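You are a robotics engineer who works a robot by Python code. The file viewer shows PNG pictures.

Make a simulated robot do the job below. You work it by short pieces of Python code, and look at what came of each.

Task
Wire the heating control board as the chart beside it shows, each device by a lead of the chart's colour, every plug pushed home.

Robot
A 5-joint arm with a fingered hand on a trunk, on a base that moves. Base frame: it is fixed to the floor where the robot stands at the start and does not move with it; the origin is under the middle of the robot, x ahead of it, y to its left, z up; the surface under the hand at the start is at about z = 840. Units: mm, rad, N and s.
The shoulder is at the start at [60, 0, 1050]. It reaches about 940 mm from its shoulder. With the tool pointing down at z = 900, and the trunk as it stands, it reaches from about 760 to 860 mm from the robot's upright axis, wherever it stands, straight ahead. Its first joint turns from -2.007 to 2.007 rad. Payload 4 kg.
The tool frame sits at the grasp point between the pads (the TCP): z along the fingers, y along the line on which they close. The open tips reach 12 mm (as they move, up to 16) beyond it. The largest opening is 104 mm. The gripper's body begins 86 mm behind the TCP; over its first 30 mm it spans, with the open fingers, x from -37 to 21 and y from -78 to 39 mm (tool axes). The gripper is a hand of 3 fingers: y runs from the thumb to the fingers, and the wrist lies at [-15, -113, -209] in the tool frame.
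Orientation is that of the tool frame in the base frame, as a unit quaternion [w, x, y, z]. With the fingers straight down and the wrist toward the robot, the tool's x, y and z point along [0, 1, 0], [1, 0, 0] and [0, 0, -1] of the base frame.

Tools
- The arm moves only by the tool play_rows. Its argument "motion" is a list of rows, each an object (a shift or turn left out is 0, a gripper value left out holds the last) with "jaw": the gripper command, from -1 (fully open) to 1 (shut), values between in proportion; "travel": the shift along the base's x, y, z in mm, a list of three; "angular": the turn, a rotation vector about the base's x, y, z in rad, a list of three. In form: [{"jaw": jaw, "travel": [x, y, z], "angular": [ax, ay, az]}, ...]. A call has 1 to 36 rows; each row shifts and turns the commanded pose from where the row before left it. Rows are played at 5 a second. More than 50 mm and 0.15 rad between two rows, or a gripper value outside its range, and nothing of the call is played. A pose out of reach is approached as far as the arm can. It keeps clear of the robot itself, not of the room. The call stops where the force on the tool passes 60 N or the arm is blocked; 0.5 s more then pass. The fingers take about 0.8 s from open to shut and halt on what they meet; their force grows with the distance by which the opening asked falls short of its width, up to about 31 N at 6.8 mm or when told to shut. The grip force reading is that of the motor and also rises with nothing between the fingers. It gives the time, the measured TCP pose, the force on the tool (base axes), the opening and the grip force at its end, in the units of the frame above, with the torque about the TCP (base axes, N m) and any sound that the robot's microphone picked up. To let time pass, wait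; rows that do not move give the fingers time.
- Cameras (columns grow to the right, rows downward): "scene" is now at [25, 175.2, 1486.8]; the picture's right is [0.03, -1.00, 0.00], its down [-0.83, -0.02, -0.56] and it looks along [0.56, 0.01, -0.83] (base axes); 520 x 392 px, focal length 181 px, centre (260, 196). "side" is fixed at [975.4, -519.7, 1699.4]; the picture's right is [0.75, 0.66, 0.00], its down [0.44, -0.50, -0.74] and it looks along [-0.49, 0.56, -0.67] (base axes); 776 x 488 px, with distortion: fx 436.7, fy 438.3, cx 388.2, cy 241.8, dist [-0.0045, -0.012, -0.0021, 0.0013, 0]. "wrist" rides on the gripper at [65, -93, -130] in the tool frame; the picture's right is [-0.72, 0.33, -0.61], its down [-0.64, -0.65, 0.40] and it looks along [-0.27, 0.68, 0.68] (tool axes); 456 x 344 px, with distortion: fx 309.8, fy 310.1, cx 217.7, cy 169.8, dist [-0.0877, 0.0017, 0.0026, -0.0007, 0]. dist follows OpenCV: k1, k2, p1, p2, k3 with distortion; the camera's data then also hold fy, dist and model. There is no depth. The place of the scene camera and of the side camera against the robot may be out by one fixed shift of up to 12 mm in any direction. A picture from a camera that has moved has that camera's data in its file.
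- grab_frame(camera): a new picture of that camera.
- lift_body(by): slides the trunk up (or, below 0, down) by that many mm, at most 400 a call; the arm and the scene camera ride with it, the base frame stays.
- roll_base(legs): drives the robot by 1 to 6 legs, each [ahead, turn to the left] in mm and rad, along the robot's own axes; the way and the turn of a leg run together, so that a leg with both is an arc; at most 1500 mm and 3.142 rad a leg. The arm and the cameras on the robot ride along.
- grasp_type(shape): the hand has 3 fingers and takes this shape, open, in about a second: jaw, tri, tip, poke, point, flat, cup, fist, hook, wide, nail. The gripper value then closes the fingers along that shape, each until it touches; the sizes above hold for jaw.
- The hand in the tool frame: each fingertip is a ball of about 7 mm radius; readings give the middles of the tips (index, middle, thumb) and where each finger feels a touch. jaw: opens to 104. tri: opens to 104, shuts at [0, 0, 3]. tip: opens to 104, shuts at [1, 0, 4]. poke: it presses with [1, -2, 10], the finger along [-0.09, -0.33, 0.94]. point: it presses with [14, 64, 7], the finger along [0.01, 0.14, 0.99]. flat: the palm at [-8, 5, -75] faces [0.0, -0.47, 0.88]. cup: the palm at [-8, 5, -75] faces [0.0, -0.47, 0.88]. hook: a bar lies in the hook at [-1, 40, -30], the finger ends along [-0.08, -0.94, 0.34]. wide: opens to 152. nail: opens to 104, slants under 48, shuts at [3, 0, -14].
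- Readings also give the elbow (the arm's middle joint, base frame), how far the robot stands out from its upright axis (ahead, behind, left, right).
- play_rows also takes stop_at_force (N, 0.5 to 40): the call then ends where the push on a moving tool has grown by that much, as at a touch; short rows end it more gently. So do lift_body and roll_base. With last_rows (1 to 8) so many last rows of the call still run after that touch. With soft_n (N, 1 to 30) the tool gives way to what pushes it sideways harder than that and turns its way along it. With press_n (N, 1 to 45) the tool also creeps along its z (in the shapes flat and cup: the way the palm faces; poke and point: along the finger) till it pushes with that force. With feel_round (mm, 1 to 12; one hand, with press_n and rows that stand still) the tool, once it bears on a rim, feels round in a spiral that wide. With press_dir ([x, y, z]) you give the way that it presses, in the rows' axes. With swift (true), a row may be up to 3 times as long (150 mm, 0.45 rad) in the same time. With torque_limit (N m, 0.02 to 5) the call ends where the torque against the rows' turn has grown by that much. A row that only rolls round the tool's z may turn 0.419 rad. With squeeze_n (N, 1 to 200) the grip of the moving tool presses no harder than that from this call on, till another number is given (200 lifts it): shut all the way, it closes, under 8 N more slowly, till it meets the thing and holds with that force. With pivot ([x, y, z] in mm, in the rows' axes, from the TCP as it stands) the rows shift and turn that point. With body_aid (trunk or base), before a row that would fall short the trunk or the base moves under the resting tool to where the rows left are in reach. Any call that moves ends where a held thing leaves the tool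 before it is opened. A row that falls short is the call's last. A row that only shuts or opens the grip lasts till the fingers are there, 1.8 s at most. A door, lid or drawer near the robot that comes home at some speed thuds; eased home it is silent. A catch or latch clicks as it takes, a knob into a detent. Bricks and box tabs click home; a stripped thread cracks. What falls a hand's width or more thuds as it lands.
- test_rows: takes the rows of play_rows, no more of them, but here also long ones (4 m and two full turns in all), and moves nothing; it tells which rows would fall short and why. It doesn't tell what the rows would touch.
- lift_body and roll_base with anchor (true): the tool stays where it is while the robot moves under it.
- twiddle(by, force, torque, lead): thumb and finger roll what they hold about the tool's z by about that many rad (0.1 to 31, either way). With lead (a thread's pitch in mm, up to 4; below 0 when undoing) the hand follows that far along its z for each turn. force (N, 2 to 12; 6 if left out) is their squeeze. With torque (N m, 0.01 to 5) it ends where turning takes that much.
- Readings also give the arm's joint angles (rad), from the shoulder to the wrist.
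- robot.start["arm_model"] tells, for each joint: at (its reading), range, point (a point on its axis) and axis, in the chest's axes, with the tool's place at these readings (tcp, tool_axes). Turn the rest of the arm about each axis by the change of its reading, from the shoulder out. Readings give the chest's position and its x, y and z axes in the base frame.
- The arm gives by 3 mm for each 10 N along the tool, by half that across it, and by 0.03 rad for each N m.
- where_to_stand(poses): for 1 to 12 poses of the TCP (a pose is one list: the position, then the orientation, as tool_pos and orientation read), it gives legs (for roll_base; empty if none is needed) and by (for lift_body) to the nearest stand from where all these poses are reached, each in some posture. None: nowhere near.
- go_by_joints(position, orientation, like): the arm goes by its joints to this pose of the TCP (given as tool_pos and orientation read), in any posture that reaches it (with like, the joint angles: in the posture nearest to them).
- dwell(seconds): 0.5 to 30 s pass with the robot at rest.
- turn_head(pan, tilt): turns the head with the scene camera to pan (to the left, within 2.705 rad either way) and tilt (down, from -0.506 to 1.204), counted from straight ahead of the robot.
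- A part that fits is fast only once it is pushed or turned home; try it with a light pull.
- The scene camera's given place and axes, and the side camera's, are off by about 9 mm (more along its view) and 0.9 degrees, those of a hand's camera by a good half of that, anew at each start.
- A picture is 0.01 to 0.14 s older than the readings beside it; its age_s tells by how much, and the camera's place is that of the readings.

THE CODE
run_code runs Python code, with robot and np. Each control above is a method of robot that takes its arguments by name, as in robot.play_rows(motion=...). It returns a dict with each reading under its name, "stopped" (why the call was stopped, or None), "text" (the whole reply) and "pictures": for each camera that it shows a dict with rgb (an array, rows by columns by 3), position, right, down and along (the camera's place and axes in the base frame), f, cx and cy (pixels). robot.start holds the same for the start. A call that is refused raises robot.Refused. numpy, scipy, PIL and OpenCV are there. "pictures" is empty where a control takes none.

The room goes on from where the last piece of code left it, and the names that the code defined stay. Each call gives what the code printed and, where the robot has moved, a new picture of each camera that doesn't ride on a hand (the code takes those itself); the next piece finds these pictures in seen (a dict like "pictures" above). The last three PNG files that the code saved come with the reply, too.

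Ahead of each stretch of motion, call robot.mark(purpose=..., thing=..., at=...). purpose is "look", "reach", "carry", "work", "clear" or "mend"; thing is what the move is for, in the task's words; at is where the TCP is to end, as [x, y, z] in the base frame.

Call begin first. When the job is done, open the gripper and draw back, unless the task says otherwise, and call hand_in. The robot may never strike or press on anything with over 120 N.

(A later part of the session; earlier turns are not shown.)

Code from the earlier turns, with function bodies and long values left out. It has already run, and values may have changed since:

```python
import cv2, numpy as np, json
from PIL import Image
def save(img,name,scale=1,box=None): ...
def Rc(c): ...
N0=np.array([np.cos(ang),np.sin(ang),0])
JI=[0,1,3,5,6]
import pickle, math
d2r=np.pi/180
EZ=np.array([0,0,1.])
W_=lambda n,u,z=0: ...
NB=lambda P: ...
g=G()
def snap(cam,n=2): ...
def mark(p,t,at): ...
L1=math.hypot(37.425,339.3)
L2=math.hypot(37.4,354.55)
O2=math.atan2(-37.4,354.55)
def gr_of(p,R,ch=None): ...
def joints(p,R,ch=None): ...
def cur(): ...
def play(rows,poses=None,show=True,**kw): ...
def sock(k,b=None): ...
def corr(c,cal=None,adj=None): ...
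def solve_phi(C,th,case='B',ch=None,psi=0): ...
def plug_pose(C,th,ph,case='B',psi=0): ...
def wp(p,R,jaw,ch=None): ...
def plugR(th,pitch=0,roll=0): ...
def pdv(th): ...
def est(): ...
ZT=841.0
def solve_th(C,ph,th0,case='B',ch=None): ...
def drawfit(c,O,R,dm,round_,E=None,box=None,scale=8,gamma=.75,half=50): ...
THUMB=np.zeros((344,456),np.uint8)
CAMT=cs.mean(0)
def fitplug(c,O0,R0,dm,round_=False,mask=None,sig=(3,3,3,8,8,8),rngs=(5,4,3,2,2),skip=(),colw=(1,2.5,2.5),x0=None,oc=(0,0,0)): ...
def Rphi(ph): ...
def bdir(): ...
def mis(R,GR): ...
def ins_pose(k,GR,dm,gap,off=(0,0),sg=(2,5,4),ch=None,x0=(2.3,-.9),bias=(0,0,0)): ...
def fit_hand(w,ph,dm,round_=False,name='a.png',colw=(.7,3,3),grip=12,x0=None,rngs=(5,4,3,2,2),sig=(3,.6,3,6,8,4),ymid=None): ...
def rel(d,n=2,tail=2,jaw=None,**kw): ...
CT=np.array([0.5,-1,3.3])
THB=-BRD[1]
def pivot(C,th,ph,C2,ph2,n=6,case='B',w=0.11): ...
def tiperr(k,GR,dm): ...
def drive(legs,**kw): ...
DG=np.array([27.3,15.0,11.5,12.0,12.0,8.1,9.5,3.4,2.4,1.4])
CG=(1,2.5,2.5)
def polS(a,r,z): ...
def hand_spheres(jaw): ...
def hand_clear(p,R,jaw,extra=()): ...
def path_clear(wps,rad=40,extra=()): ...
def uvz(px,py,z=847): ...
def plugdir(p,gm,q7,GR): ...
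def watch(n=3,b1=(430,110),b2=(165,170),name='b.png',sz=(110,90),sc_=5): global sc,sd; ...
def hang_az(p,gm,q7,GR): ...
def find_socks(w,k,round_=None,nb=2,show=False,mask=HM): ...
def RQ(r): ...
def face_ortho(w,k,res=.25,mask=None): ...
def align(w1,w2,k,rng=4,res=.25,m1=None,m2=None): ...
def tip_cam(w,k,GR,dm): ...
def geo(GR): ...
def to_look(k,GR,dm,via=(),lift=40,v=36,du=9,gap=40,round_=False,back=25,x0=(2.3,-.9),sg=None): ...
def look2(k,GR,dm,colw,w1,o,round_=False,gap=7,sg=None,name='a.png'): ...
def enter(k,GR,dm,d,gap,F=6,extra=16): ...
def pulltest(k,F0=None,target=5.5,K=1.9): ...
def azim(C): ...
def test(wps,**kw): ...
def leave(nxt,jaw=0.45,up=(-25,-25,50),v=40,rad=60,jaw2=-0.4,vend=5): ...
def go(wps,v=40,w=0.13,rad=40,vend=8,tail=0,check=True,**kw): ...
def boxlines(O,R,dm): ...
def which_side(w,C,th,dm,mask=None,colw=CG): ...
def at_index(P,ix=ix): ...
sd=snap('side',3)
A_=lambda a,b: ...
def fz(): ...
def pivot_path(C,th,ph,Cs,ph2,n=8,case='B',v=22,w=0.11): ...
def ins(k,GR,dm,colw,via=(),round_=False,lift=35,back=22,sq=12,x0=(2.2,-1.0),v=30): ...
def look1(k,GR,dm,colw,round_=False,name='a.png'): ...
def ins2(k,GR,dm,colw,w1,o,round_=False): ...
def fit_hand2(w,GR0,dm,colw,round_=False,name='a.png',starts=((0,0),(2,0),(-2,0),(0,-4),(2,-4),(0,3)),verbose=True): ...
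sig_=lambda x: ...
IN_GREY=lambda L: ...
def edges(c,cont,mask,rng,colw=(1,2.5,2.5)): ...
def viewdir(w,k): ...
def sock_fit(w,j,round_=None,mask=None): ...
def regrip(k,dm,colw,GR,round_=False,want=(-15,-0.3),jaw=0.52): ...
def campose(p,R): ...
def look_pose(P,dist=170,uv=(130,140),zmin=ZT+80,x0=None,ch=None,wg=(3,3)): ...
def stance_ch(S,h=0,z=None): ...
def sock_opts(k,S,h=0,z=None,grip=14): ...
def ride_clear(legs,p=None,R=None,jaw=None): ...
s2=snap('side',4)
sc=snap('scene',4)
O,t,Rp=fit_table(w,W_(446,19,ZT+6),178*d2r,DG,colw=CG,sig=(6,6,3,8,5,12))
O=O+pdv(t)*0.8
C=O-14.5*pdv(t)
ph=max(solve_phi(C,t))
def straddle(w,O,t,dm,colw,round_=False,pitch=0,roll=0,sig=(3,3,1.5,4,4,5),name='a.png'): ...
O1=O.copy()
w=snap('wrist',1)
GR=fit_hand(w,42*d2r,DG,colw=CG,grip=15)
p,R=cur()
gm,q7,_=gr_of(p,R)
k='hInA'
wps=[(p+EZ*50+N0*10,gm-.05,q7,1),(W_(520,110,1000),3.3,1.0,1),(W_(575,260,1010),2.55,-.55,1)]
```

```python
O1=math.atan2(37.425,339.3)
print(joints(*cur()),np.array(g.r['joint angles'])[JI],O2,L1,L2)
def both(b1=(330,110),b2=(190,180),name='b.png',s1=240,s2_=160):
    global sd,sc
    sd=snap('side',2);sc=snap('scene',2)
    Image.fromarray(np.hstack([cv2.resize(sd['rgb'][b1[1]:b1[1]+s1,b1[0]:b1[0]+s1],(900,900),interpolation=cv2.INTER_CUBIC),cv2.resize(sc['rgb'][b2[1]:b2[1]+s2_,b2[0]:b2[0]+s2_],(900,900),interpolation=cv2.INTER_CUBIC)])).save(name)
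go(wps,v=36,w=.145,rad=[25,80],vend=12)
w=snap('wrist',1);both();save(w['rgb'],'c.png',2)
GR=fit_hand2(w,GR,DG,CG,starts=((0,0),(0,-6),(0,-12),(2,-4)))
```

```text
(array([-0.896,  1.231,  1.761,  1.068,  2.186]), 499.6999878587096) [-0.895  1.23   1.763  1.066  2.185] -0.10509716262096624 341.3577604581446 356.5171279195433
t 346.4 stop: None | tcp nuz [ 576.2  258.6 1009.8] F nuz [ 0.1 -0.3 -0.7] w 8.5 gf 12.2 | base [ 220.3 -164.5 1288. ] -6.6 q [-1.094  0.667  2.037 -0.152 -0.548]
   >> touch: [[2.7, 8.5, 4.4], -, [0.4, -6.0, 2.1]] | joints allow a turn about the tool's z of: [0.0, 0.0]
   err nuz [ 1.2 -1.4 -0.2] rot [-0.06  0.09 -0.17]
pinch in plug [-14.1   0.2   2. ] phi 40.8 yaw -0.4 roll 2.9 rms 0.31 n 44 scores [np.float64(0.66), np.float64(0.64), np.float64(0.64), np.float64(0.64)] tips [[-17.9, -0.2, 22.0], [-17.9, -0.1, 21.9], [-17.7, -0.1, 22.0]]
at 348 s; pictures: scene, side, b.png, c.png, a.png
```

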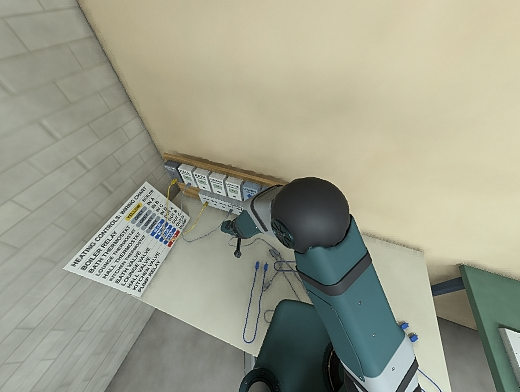

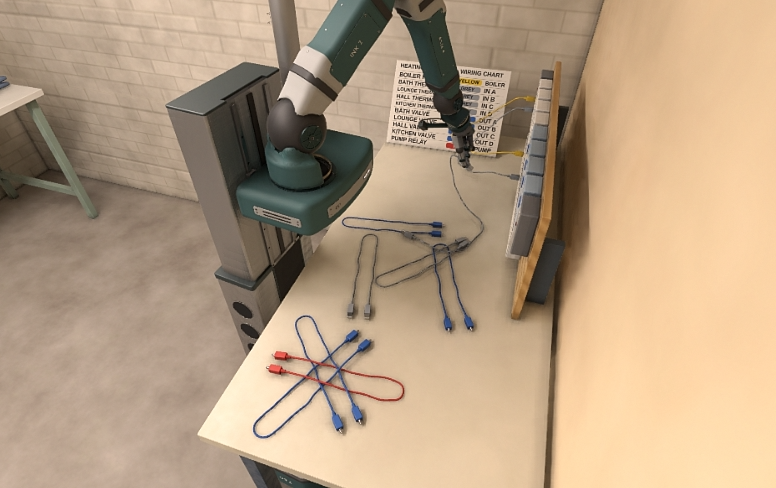

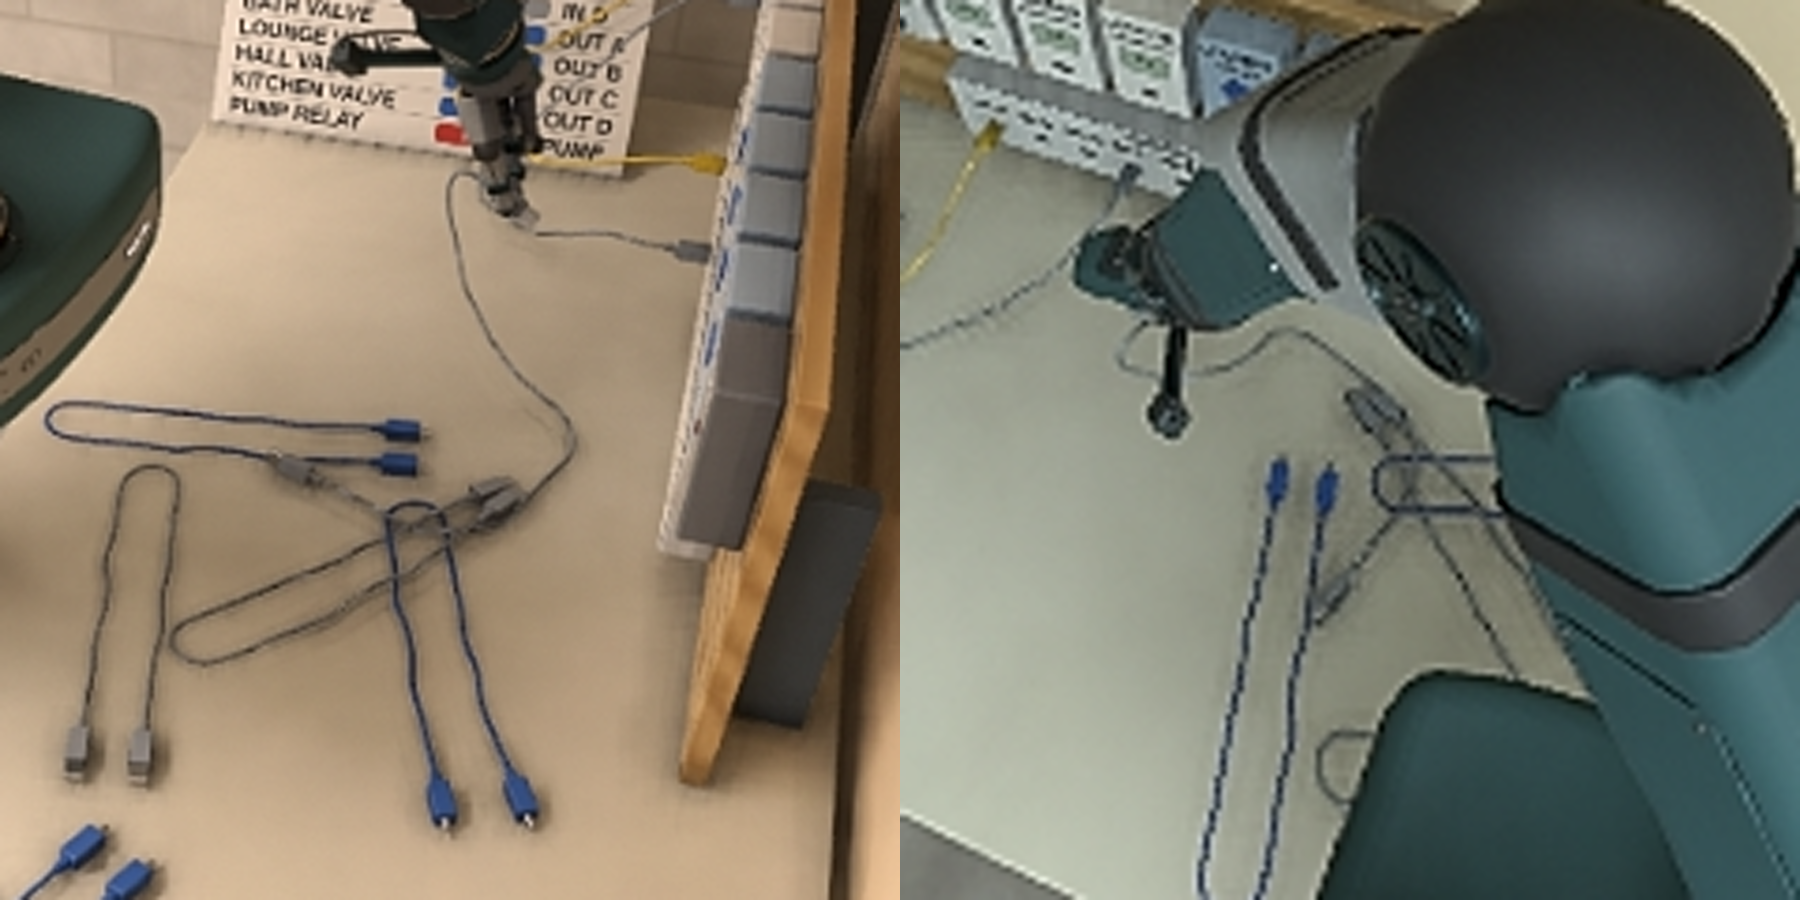

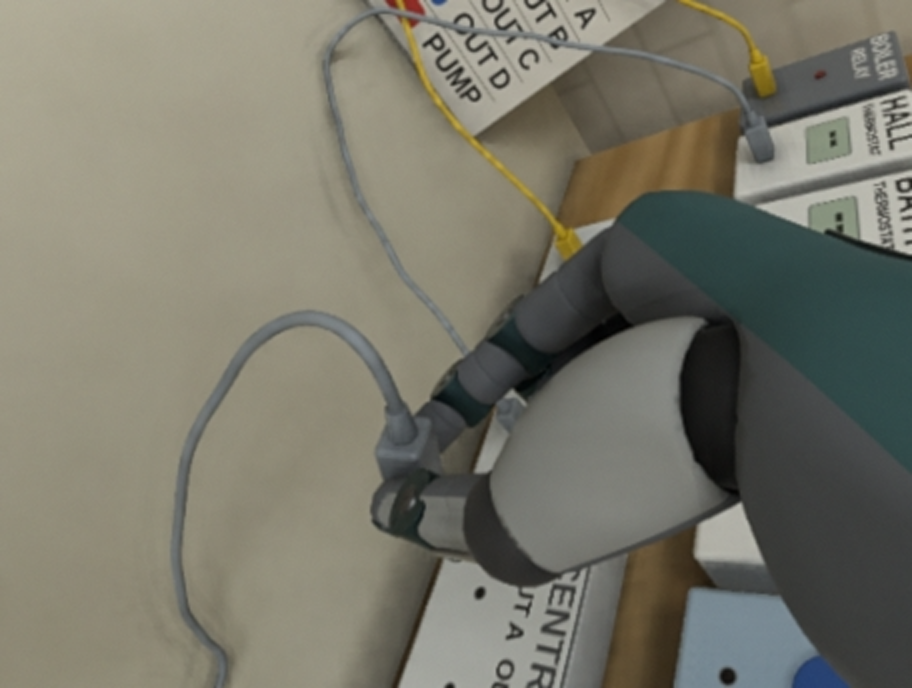

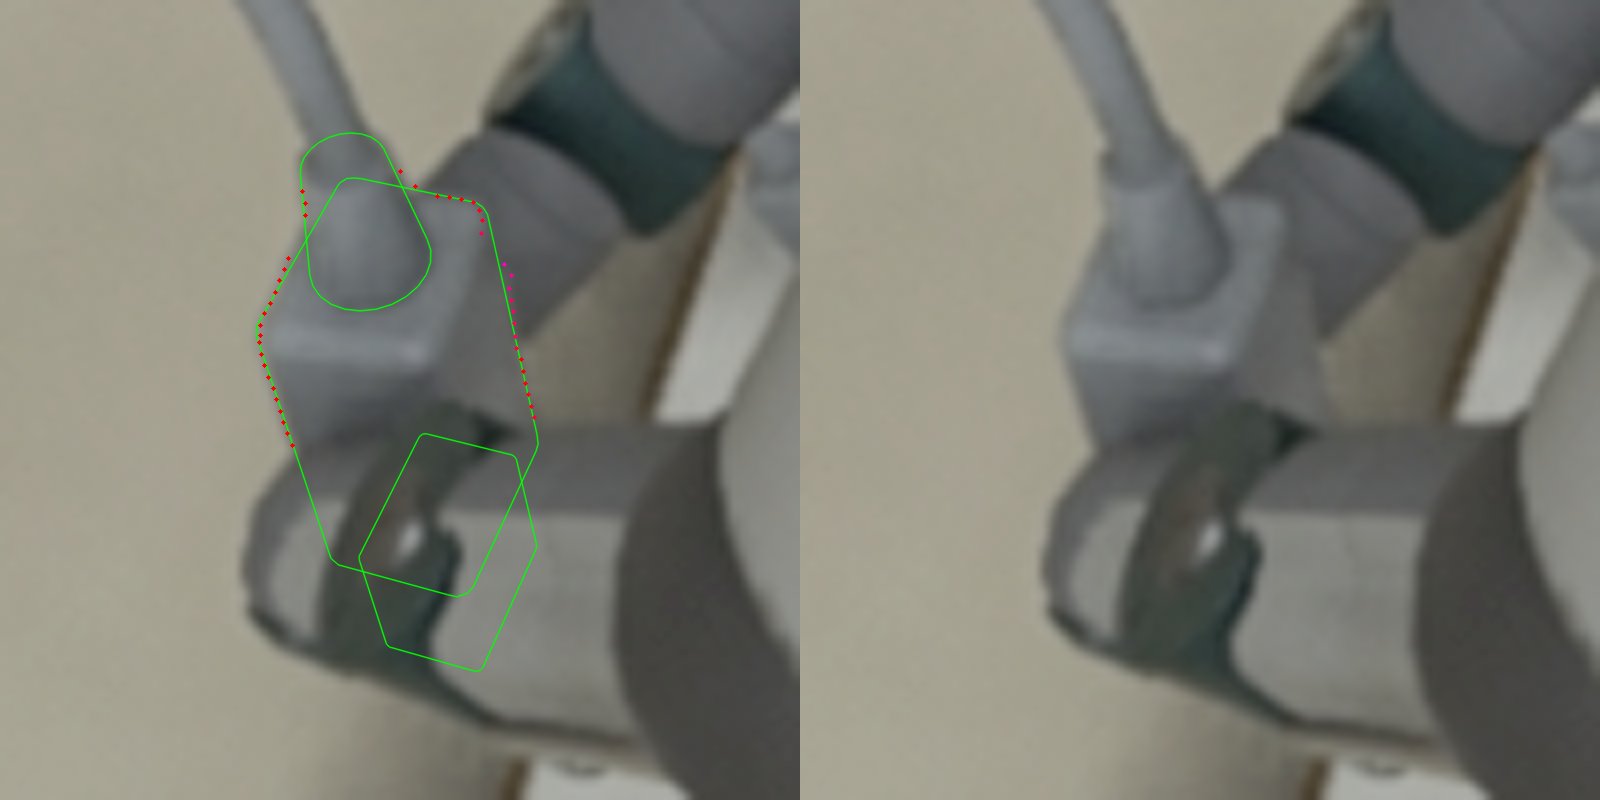

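```python
def need_phi(k,grip=14): return max(solve_phi(sock(k)-bdir()*grip,THB))
print(need_phi('hInA')/d2r,need_phi('dBathT')/d2r)
def touch(C,ph,th0=0.,via=(),v=30,rad=40):
    t=solve_th(C,ph,th0);p,R=plug_pose(C,t,ph)
    go(list(via)+[wp(p+EZ*30,R,1),wp(p,R,1)],v=v,rad=[rad]*len(via)+[14],vend=2,tail=1);return t
C=W_(622,315,ZT+8.2);ph=need_phi('hInA')+0.5*d2r
mark('carry','grey lead',C)
t=touch(C,ph)
w=snap('wrist',1);both()
GR=fit_hand2(w,(GR[0],Rphi(ph)),DG,CG,starts=((0,0),(0,4),(2,0),(-2,0)))
```

```text
29.408452948484285 27.899310161446387
t 349.8 stop: None | tcp nuz [620.3 315.2 852.2] F nuz [-1.  -1.   4.3] w 8.8 gf 12.6 | base [ 220.  -164.9 1288.1] -6.6 q [-1.096  1.196  1.707 -0.567 -0.764]
   >> touch: [[1.4, 7.9, 3.8], -, [0.6, -8.1, 1.9]] | joints allow a turn about the tool's z of: [0.0, 0.0]
   err nuz [-0.5 -0.8 -0.1] rot [-0.06  0.06 -0.03]
pinch in plug [-13.1  -0.1   2.1] phi 28.9 yaw 0.1 roll 0.9 rms 0.32 n 38 scores [np.float64(0.21), np.float64(0.2), np.float64(0.17), np.float64(0.11)] tips [[-20.4, -0.5, 17.4], [-23.6, -0.1, 17.9], [-18.9, 0.7, 15.1]]
at 351 s; pictures: scene, side, b.png, a.png
```

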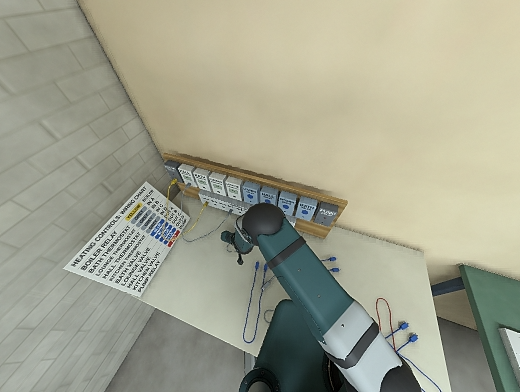

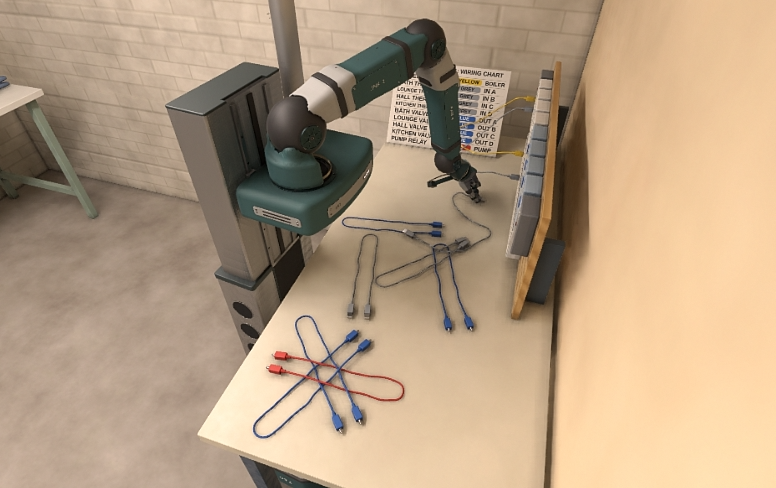

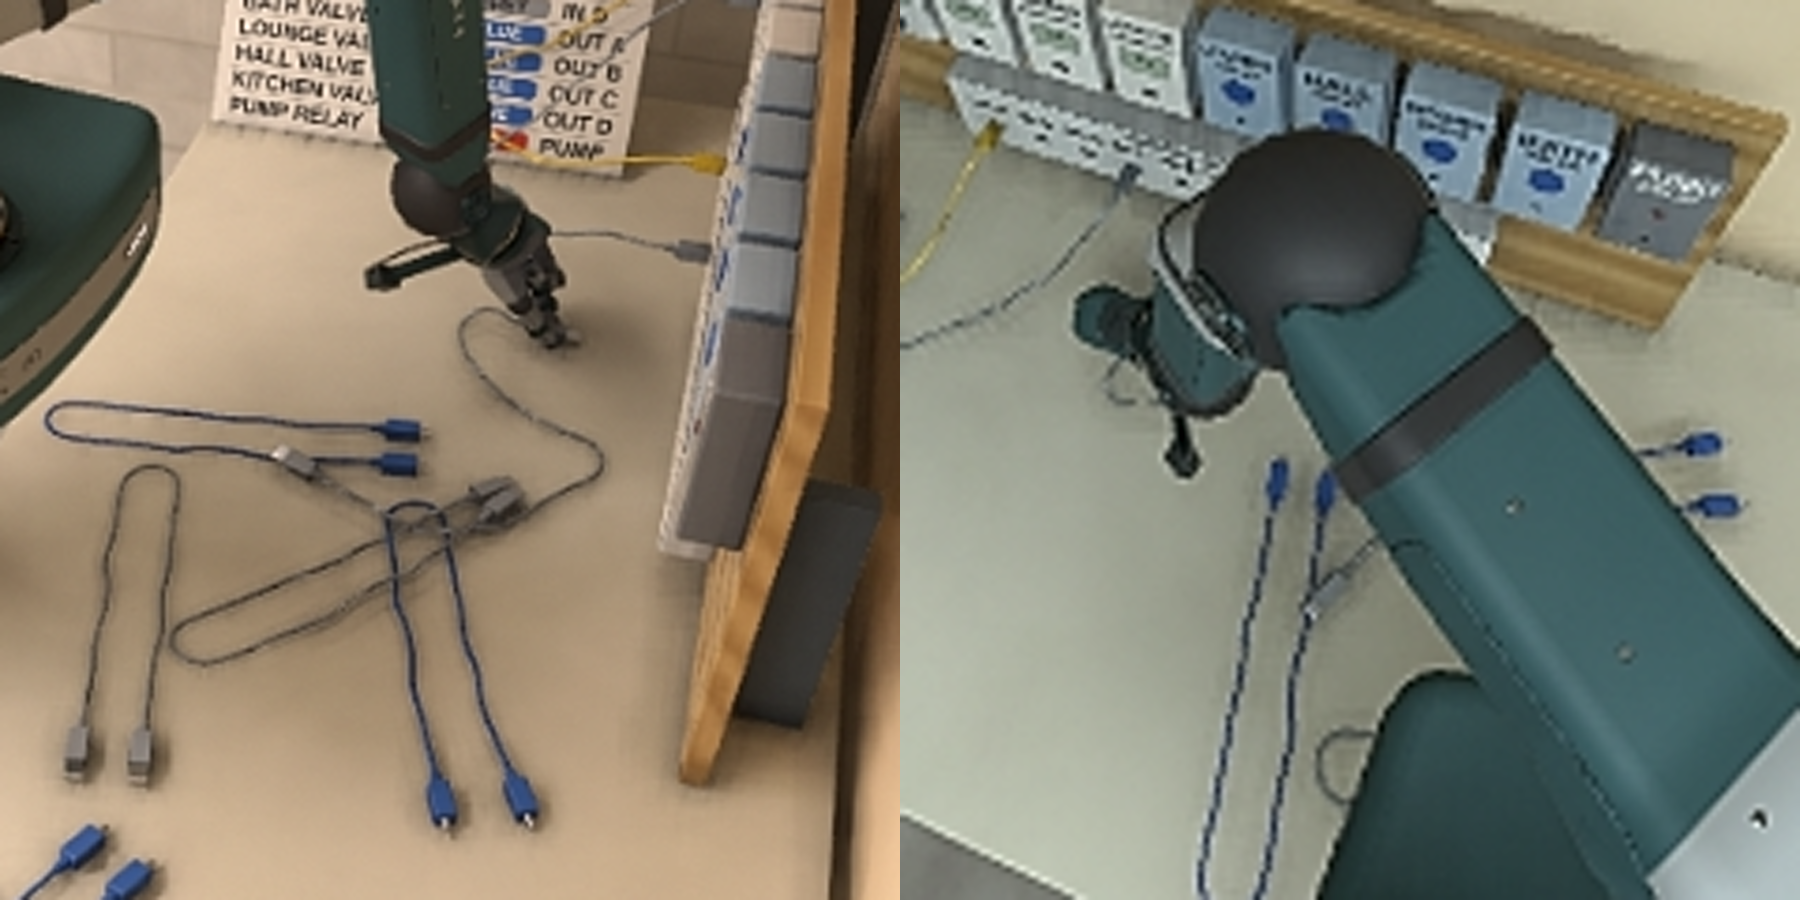

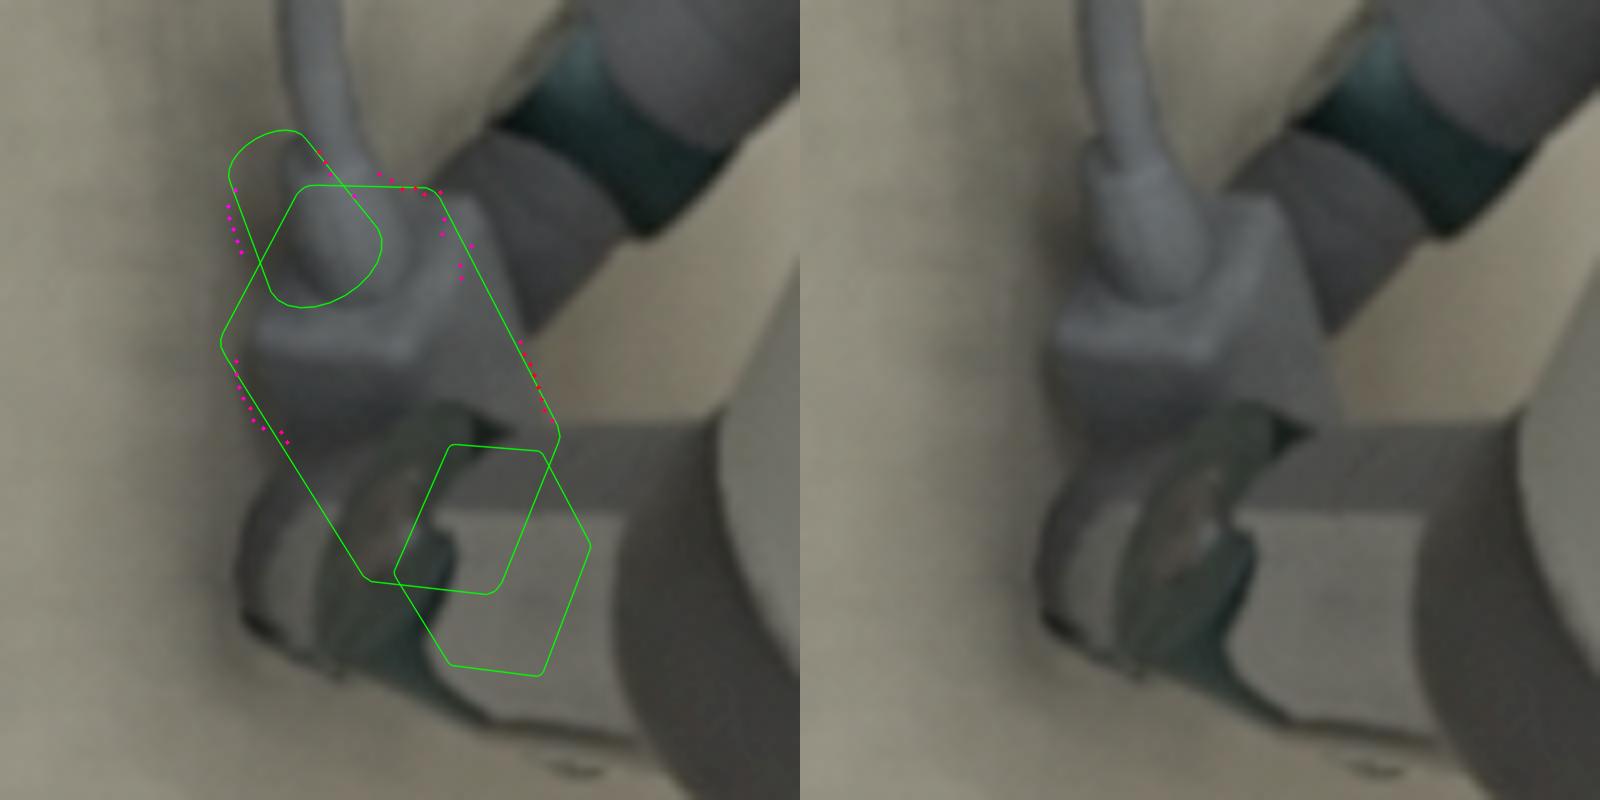

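```python
def mkGR(ph,grip=14,dz=1.5):
    R0=Rphi(ph);return (np.array([0.5,-.7,3.4])+R0@np.array([grip,0,-dz]),R0)
GR=fit_hand2(w,mkGR(37*d2r),DG,CG,starts=((0,0),(0,3),(0,-3),(2,0)))
p,R=cur();print('plug pitch',math.asin((R@GR[1])[2,0])/d2r,'front z',(p+R@GR[0])[2]-ZT,g.r['fingertips'])
```

```text
pinch in plug [-13.2   0.    1.2] phi 37.8 yaw -0.1 roll 3.5 rms 0.28 n 49 scores [np.float64(0.56), np.float64(0.56), np.float64(0.55), np.float64(0.55)] tips [[-18.7, -0.7, 19.8], [-19.0, -1.0, 19.6], [-18.8, -0.9, 19.8]]
plug pitch -7.925817197718403 front z 5.027032389922397 [[1.7, 11.7, 4.4], [-8.7, -2.1, -59.6], [0.8, -13.2, 3.1]]
at 351 s; pictures: a.png
```

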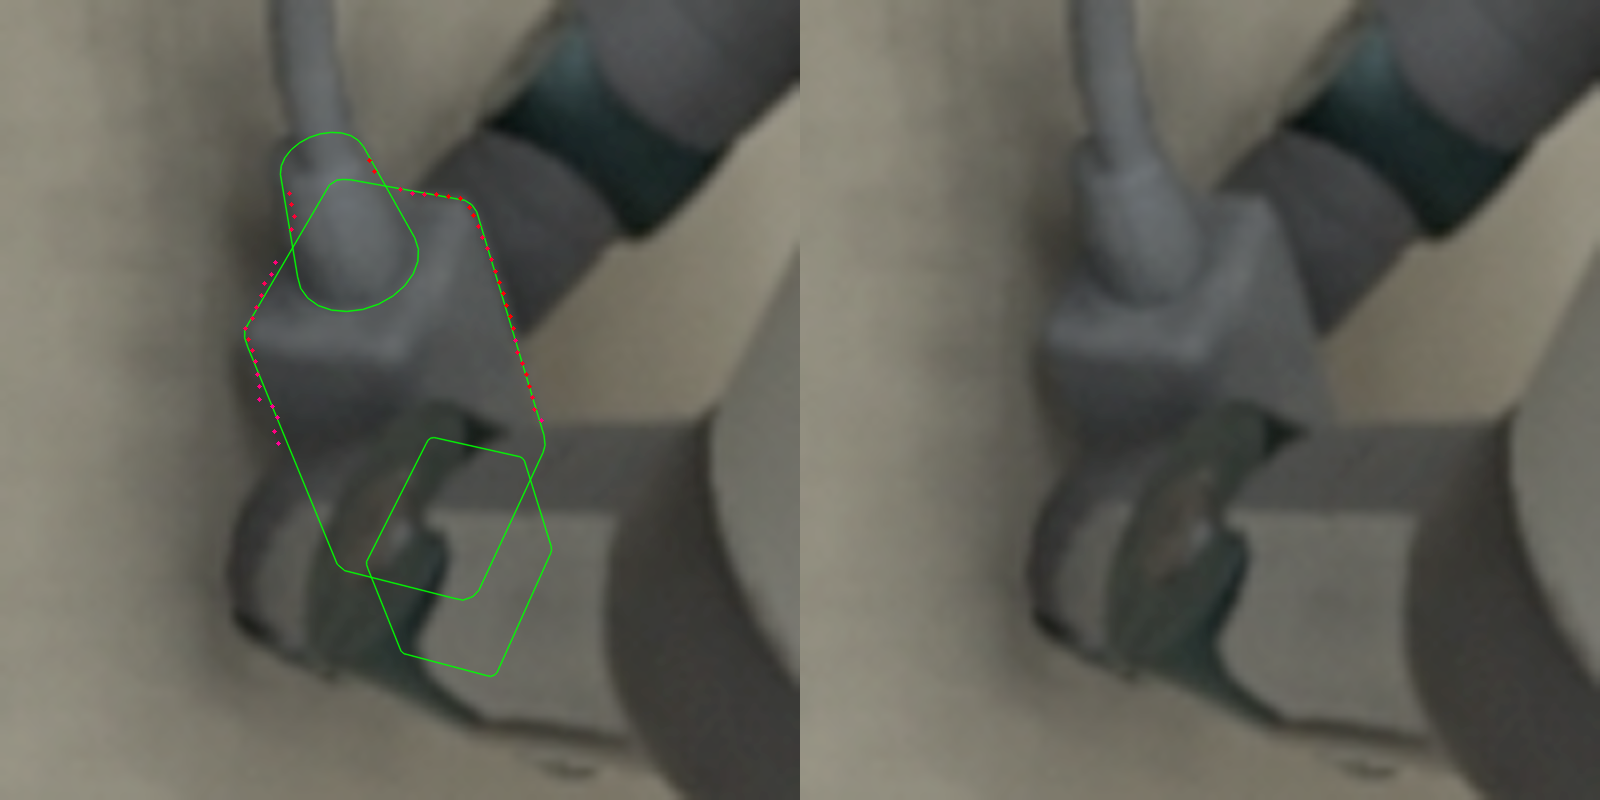

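```python
C2=C+EZ*0.3;t2=pivot(C,t,ph,C2,ph-8*d2r,n=3)
w=snap('wrist',1);GR=fit_hand2(w,mkGR(31*d2r),DG,CG,starts=((0,0),(0,3),(0,-3),(2,0)))
p,R=cur();print('plug pitch',math.asin((R@GR[1])[2,0])/d2r,'front z',(p+R@GR[0])[2]-ZT,g.r['fingertips'])
```

```text
t 356.5 stop: None | tcp nuz [622.2 315.3 853.2] F nuz [0.5 0.8 1.6] w 9.0 gf 11.6 | base [ 220.3 -164.5 1288. ] -6.5 q [-1.086  1.18   1.67  -0.445 -0.59 ]
   >> touch: [[1.4, 8.7, 4.6], -, [0.8, -7.2, 3.3]] | joints allow a turn about the tool's z of: [0.0, 0.0]
   err nuz [ 0.8 -0.8  0.5] rot [-0.1  -0.07 -0.07]
pinch in plug [-13.6   0.2   1. ] phi 31.3 yaw -1.2 roll 4.3 rms 0.33 n 53 scores [np.float64(0.54), np.float64(0.53), np.float64(0.53), np.float64(0.52)] tips [[-20.9, -1.0, 17.5], [-20.6, -0.8, 17.7], [-21.0, -1.2, 17.4]]
plug pitch -9.271741295270525 front z 5.709249382228904 [[1.7, 11.7, 4.4], [-8.7, -2.1, -59.6], [0.8, -13.2, 3.1]]
at 357 s; pictures: scene, side, a.png
```

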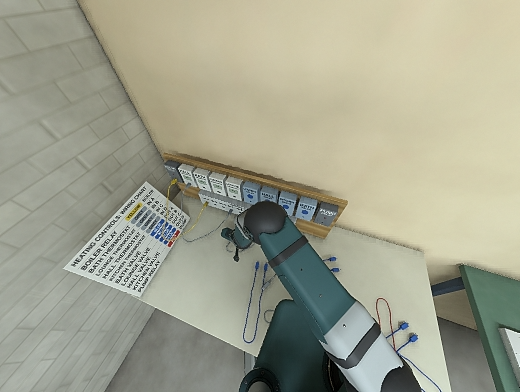

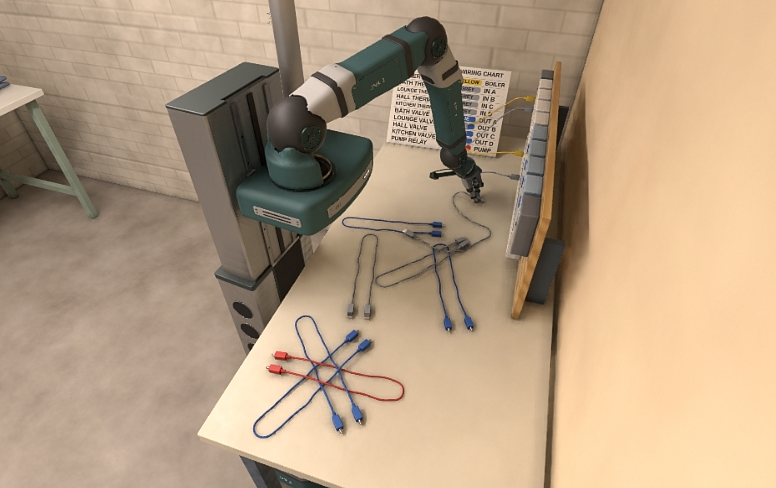

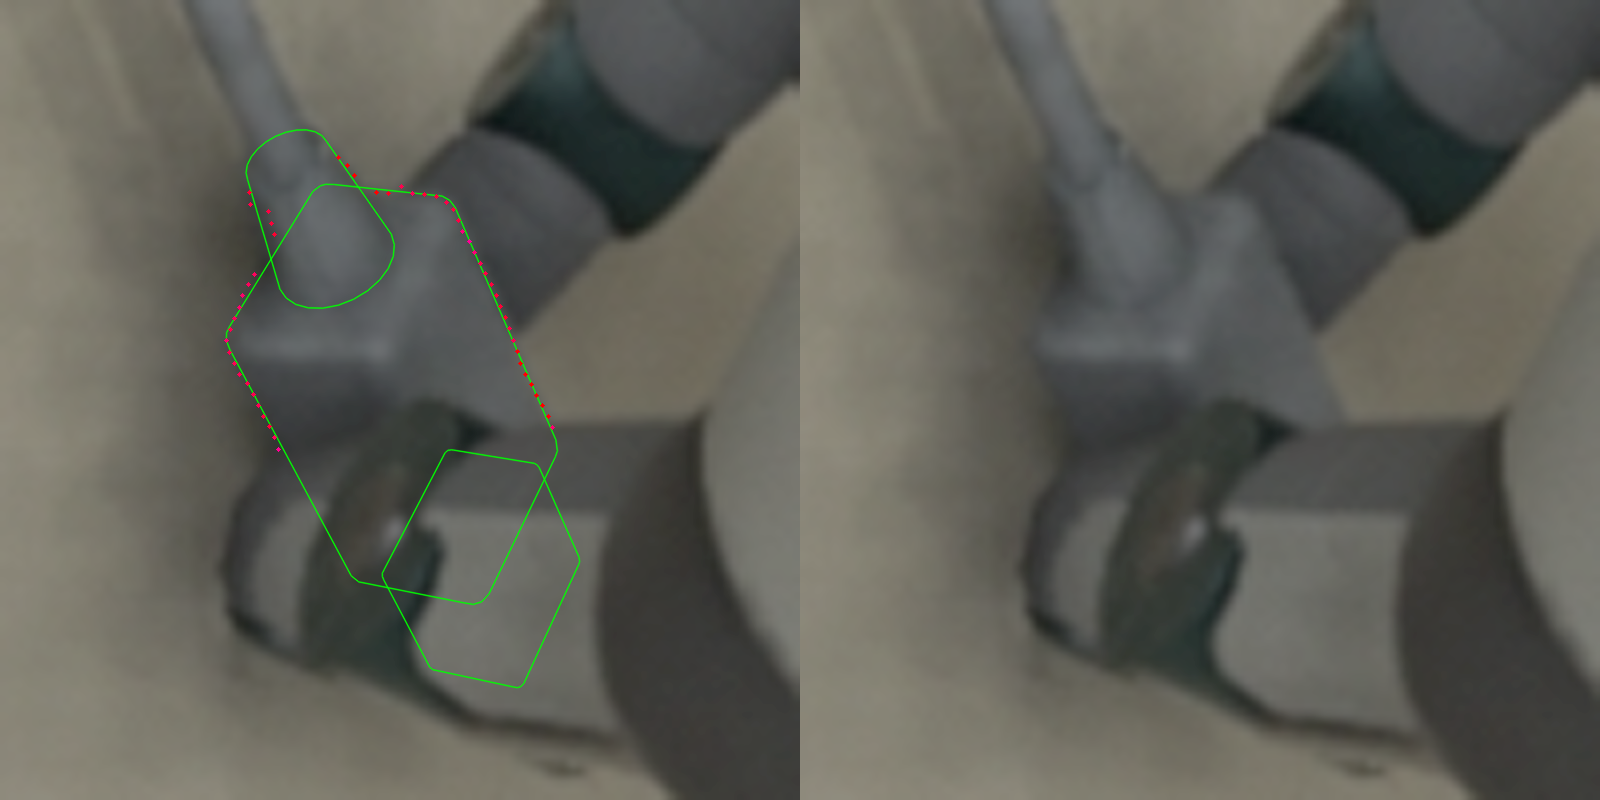

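```python
def clean(GR,dm):
    tip=GR[0]+GR[1][:,0]*dm[3];R=Rphi(geo(GR));return (tip-R[:,0]*dm[3],R)
def look1(k,GR,dm,colw,round_=False,name='a.png'):
    w=snap('wrist',1);GR=fit_hand2(w,GR,dm,colw,round_,name=name,starts=((0,0),(0,-4),(2,-2)))
    so=find_socks(w,k,nb=0,show=True,mask=None);print('  tip-model',tip_cam(w,k,GR,dm).round(1),'mis',mis(cur()[1],clean(GR,dm)).round(1))
    return w,GR,(np.array(so[k]) if k in so else None)
def look2(k,GR,dm,colw,w1,o,round_=False,gap=7,sg=None,name='a.png',bias=(1.4,-.7)):
    p,R=est();gm,q7,_=gr_of(p,R);sg=sg or ((60,2,2) if round_ else (2,5,4));Gc=clean(GR,dm)
    pi_,Ri=ins_pose(k,Gc,dm,gap,(o[0]+bias[0],o[1]+bias[1]),x0=(gm,q7),sg=sg);print('planned mis',mis(Ri,Gc).round(1));e=wp(pi_,Ri,1)
    go([(pi_-bdir()*6,)+e[1:],e],v=12,rad=5,vend=3)
    w=snap('wrist',1);GR=fit_hand2(w,GR,dm,colw,round_,name=name,starts=((0,0),(0,-3),(2,0)));al=align(w1,w,k);t=tip_cam(w,k,GR,dm)
    ok=al[2]>.6 and al[3]>150 and max(abs(al[0]),abs(al[1]))<3;s=o+(np.array(al[:2]) if ok else 0)+np.array(bias);d=s-t[1:]
    print('  align',np.round(al,2),ok,'tip-model',t.round(1),'aim',s.round(1),'need',d.round(1),'mis',mis(cur()[1],clean(GR,dm)).round(1))
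    return w,GR,d,-t[0]
k='hInA';Gc=clean(GR,DG)
pi_,Ri=ins_pose(k,Gc,DG,40,(9,2));e=wp(pi_,Ri,1);print(NB(pi_),e[1:],mis(Ri,Gc))
to_look(k,Gc,DG,via=[(W_(632,385,932),e[1],e[2],1)],lift=40,v=30,back=18)
w1,GR,o=look1(k,GR,DG,CG);save(w1['rgb'],'c.png',2);both()
```

```text
[673.728 481.979 922.049] (2.347063115925174, -0.7220239231485601, 1) [ 0.282 -3.139  2.27 ]
t 359.3 stop: None | tcp nuz [673.9 481.4 923.2] F nuz [-0.5 -0.8 -0.7] w 9.0 gf 11.9 | base [ 220.5 -164.5 1288. ] -6.6 q [-1.157  1.332  1.002  0.01  -0.723]
   >> touch: [[2.1, 7.9, 3.4], -, [1.6, -7.2, 3.4]] | joints allow a turn about the tool's z of: [0.0, 0.0]
   err nuz [ 0.2 -0.6  1.2] rot [ 0.1  -0.   -0.02]
pinch in plug [-13.7   0.1   1.3] phi 31.5 yaw -2.0 roll 2.4 rms 0.26 n 53 scores [np.float64(0.73), np.float64(0.72), np.float64(0.72)] tips [[-20.7, -1.5, 18.0], [-20.5, -1.2, 18.1], [-20.7, -1.4, 18.0]]
    hInA du -0.4 dz 2.6 area 123 size 13.4 x 9.6 True
  tip-model [-37.4   9.9   3.5] mis [ 0.4 -3.4  2.2]
at 362 s; pictures: scene, side, a.png, c.png, b.png
```

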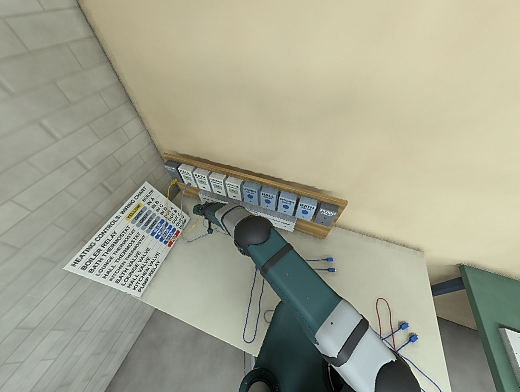

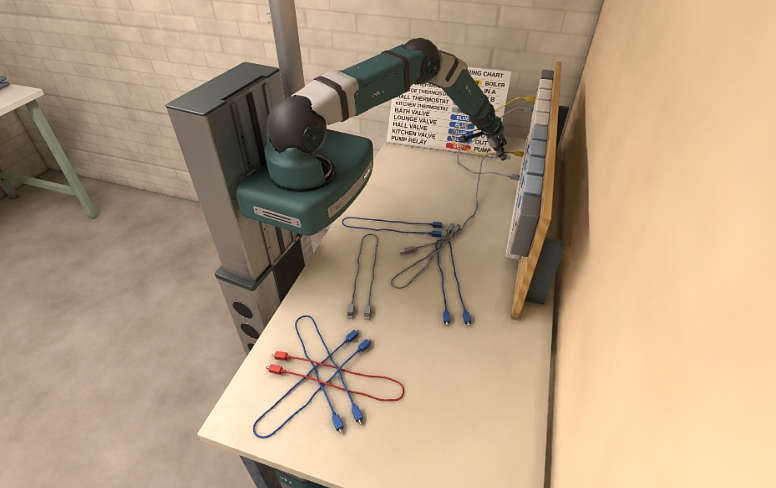

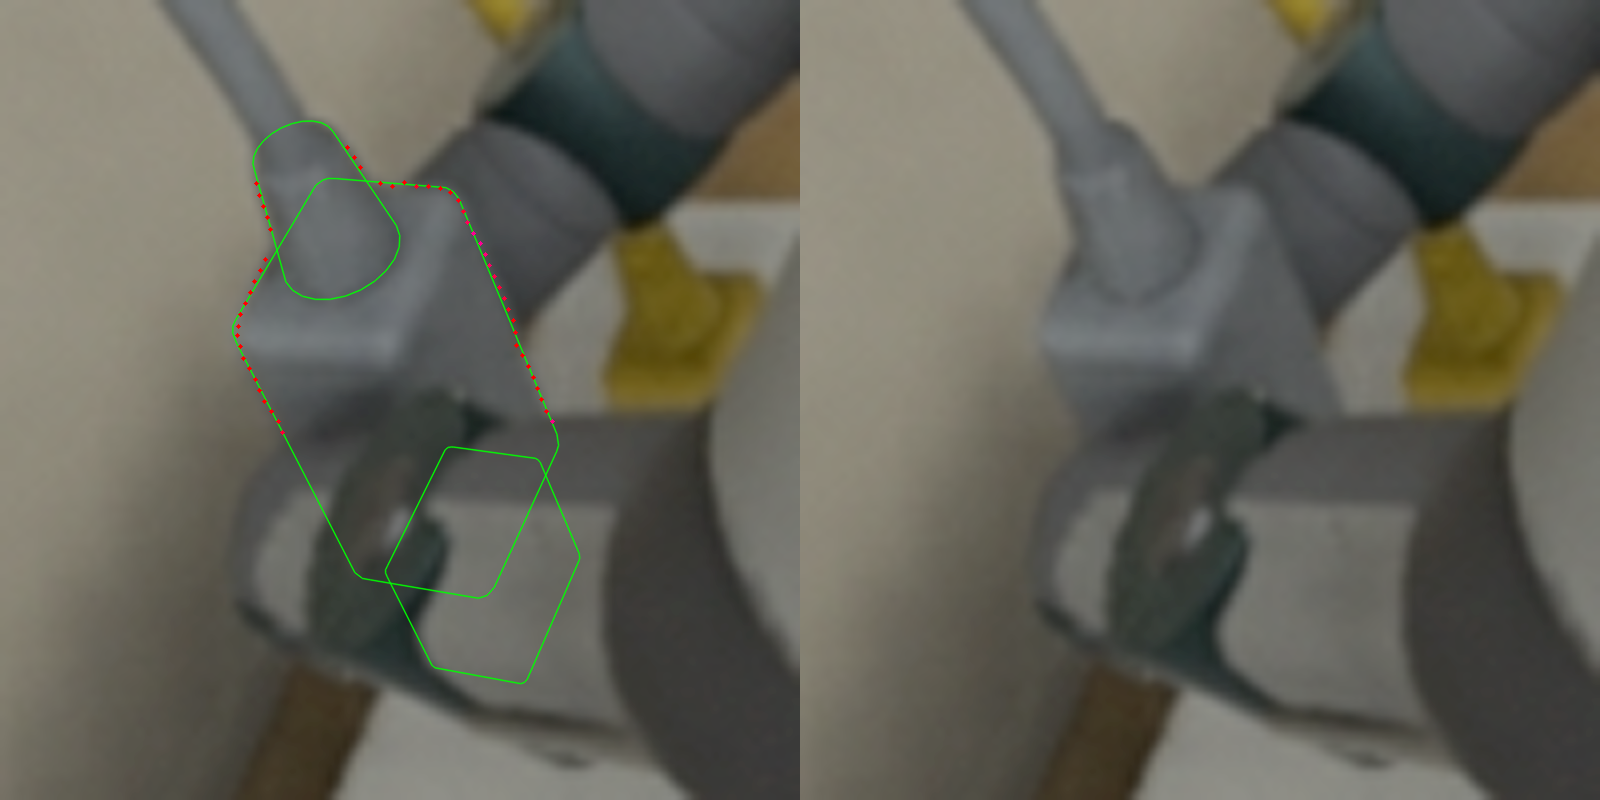

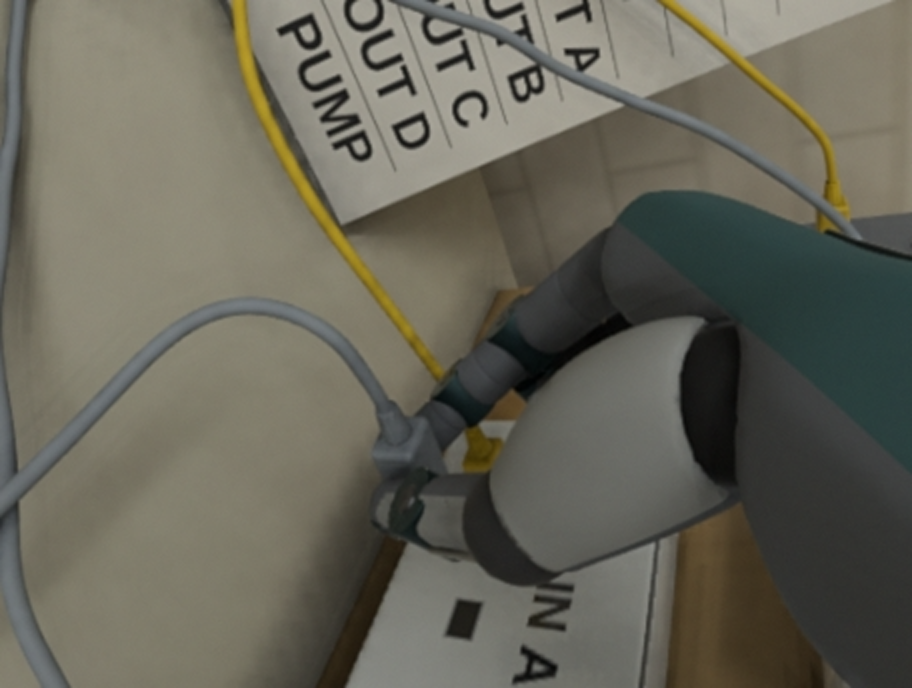

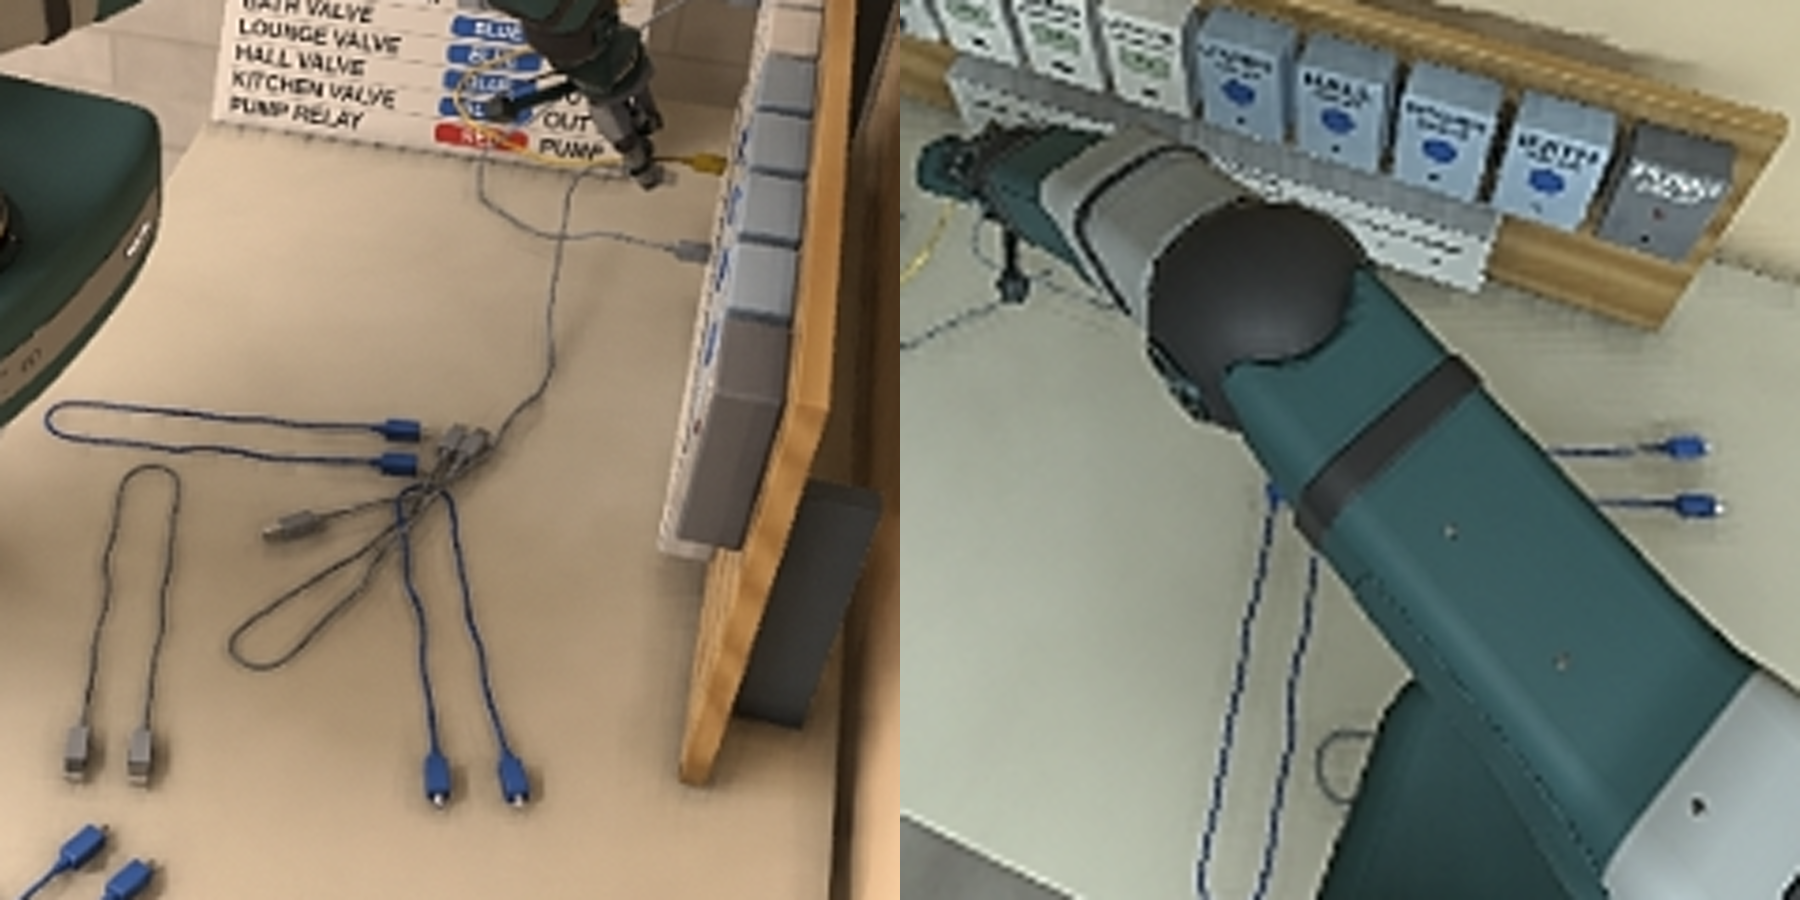

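```python
def ins2(k,GR,dm,colw,w1,o,round_=False,bias=(1.4,-.7)):
    w2,GR,d,gap=look2(k,GR,dm,colw,w1,o,round_,bias=bias);g.GR=GR;g.d=d;g.gap=gap;g.w2=w2
    m=mis(cur()[1],clean(GR,dm))
    if np.abs(d).max()>4 or np.abs(m[1:] if round_ else m).max()>7: print('not aligned');return False
    mark('work',g.thing,sock(k)-bdir()*12);enter(k,GR,dm,d,gap);return True
ins2(k,GR,DG,CG,w1,o);GR=g.GR
w=snap('wrist',1);GR=fit_hand2(w,GR,DG,CG,name='b.png',starts=((0,0),(2,0),(-2,0),(0,-4),(0,4)));print(tiperr(k,GR,DG).round(1),mis(cur()[1],GR).round(1))
```

```text
planned mis [ 0.2 -1.8  1.4]
t 367.1 stop: None | tcp nuz [707.4 474.6 920.6] F nuz [0.7 0.7 0.5] w 9.0 gf 12.3 | base [ 220.6 -164.3 1288. ] -6.6 q [-1.119  1.372  0.927  0.038 -0.759]
   >> touch: [[1.2, 7.7, 4.3], -, [0.9, -6.9, 3.1]] | joints allow a turn about the tool's z of: [0.0, 0.0]
   err nuz [ 0.9  0.1 -1.1] rot [-0.16  0.04  0.11]
pinch in plug [-13.5   0.3   1.3] phi 32.0 yaw -0.5 roll 3.5 rms 0.31 n 53 scores [np.float64(0.61), np.float64(0.61), np.float64(0.6)] tips [[-20.4, -0.9, 18.1], [-20.3, -0.7, 18.1], [-20.5, -0.9, 18.1]]
  align [ -2.    -1.25   0.96 514.06] True tip-model [-5.6  0.1  0.6] aim [-1.   0.7] need [-1.1  0.1] mis [ 0.  -2.3  1.5]
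t 369.0 stop: stopped in row 5: the force on the tool changed by as much as was asked; the commanded pose now lies on the row's line, as far along as the tool got | tcp nuz [713.6 474.9 921.9] F nuz [-3.2 -0.1  0.6] w 9.2 gf 11.7 | base [ 219.9 -164.4 1288. ] -6.6 q [-1.11   1.388  0.888  0.063 -0.761]
   >> touch: [[2.8, 6.3, 3.6], -, [1.2, -7.9, 2.3]] | joints allow a turn about the tool's z of: [0.0, 0.0] | stopped in row 5: the force on the tool changed by as much as was asked; the commanded pose now lies on the row's line, as far along as the tool got
   err nuz [-15.    1.6   0.7] rot [-0.11 -0.06  1.1 ]
  tip-socket [-0.2  1.8  1.9] tips [1.7, 11.7, 4.4] [1.5, -12.9, 2.8]
pinch in plug [-12.5   0.2   1.3] phi 30.8 yaw -0.8 roll 1.8 rms 0.26 n 56 scores [np.float64(0.64), np.float64(0.63), np.float64(0.63), np.float64(0.62), np.float64(0.62)] tips [[-19.8, -1.3, 17.0], [-19.7, -1.1, 17.1], [-19.5, -0.9, 17.3]]
[-1.2  1.4  2.5] [ 1.8 -1.   0.3]
at 369 s; pictures: scene, side, a.png, b.png
```

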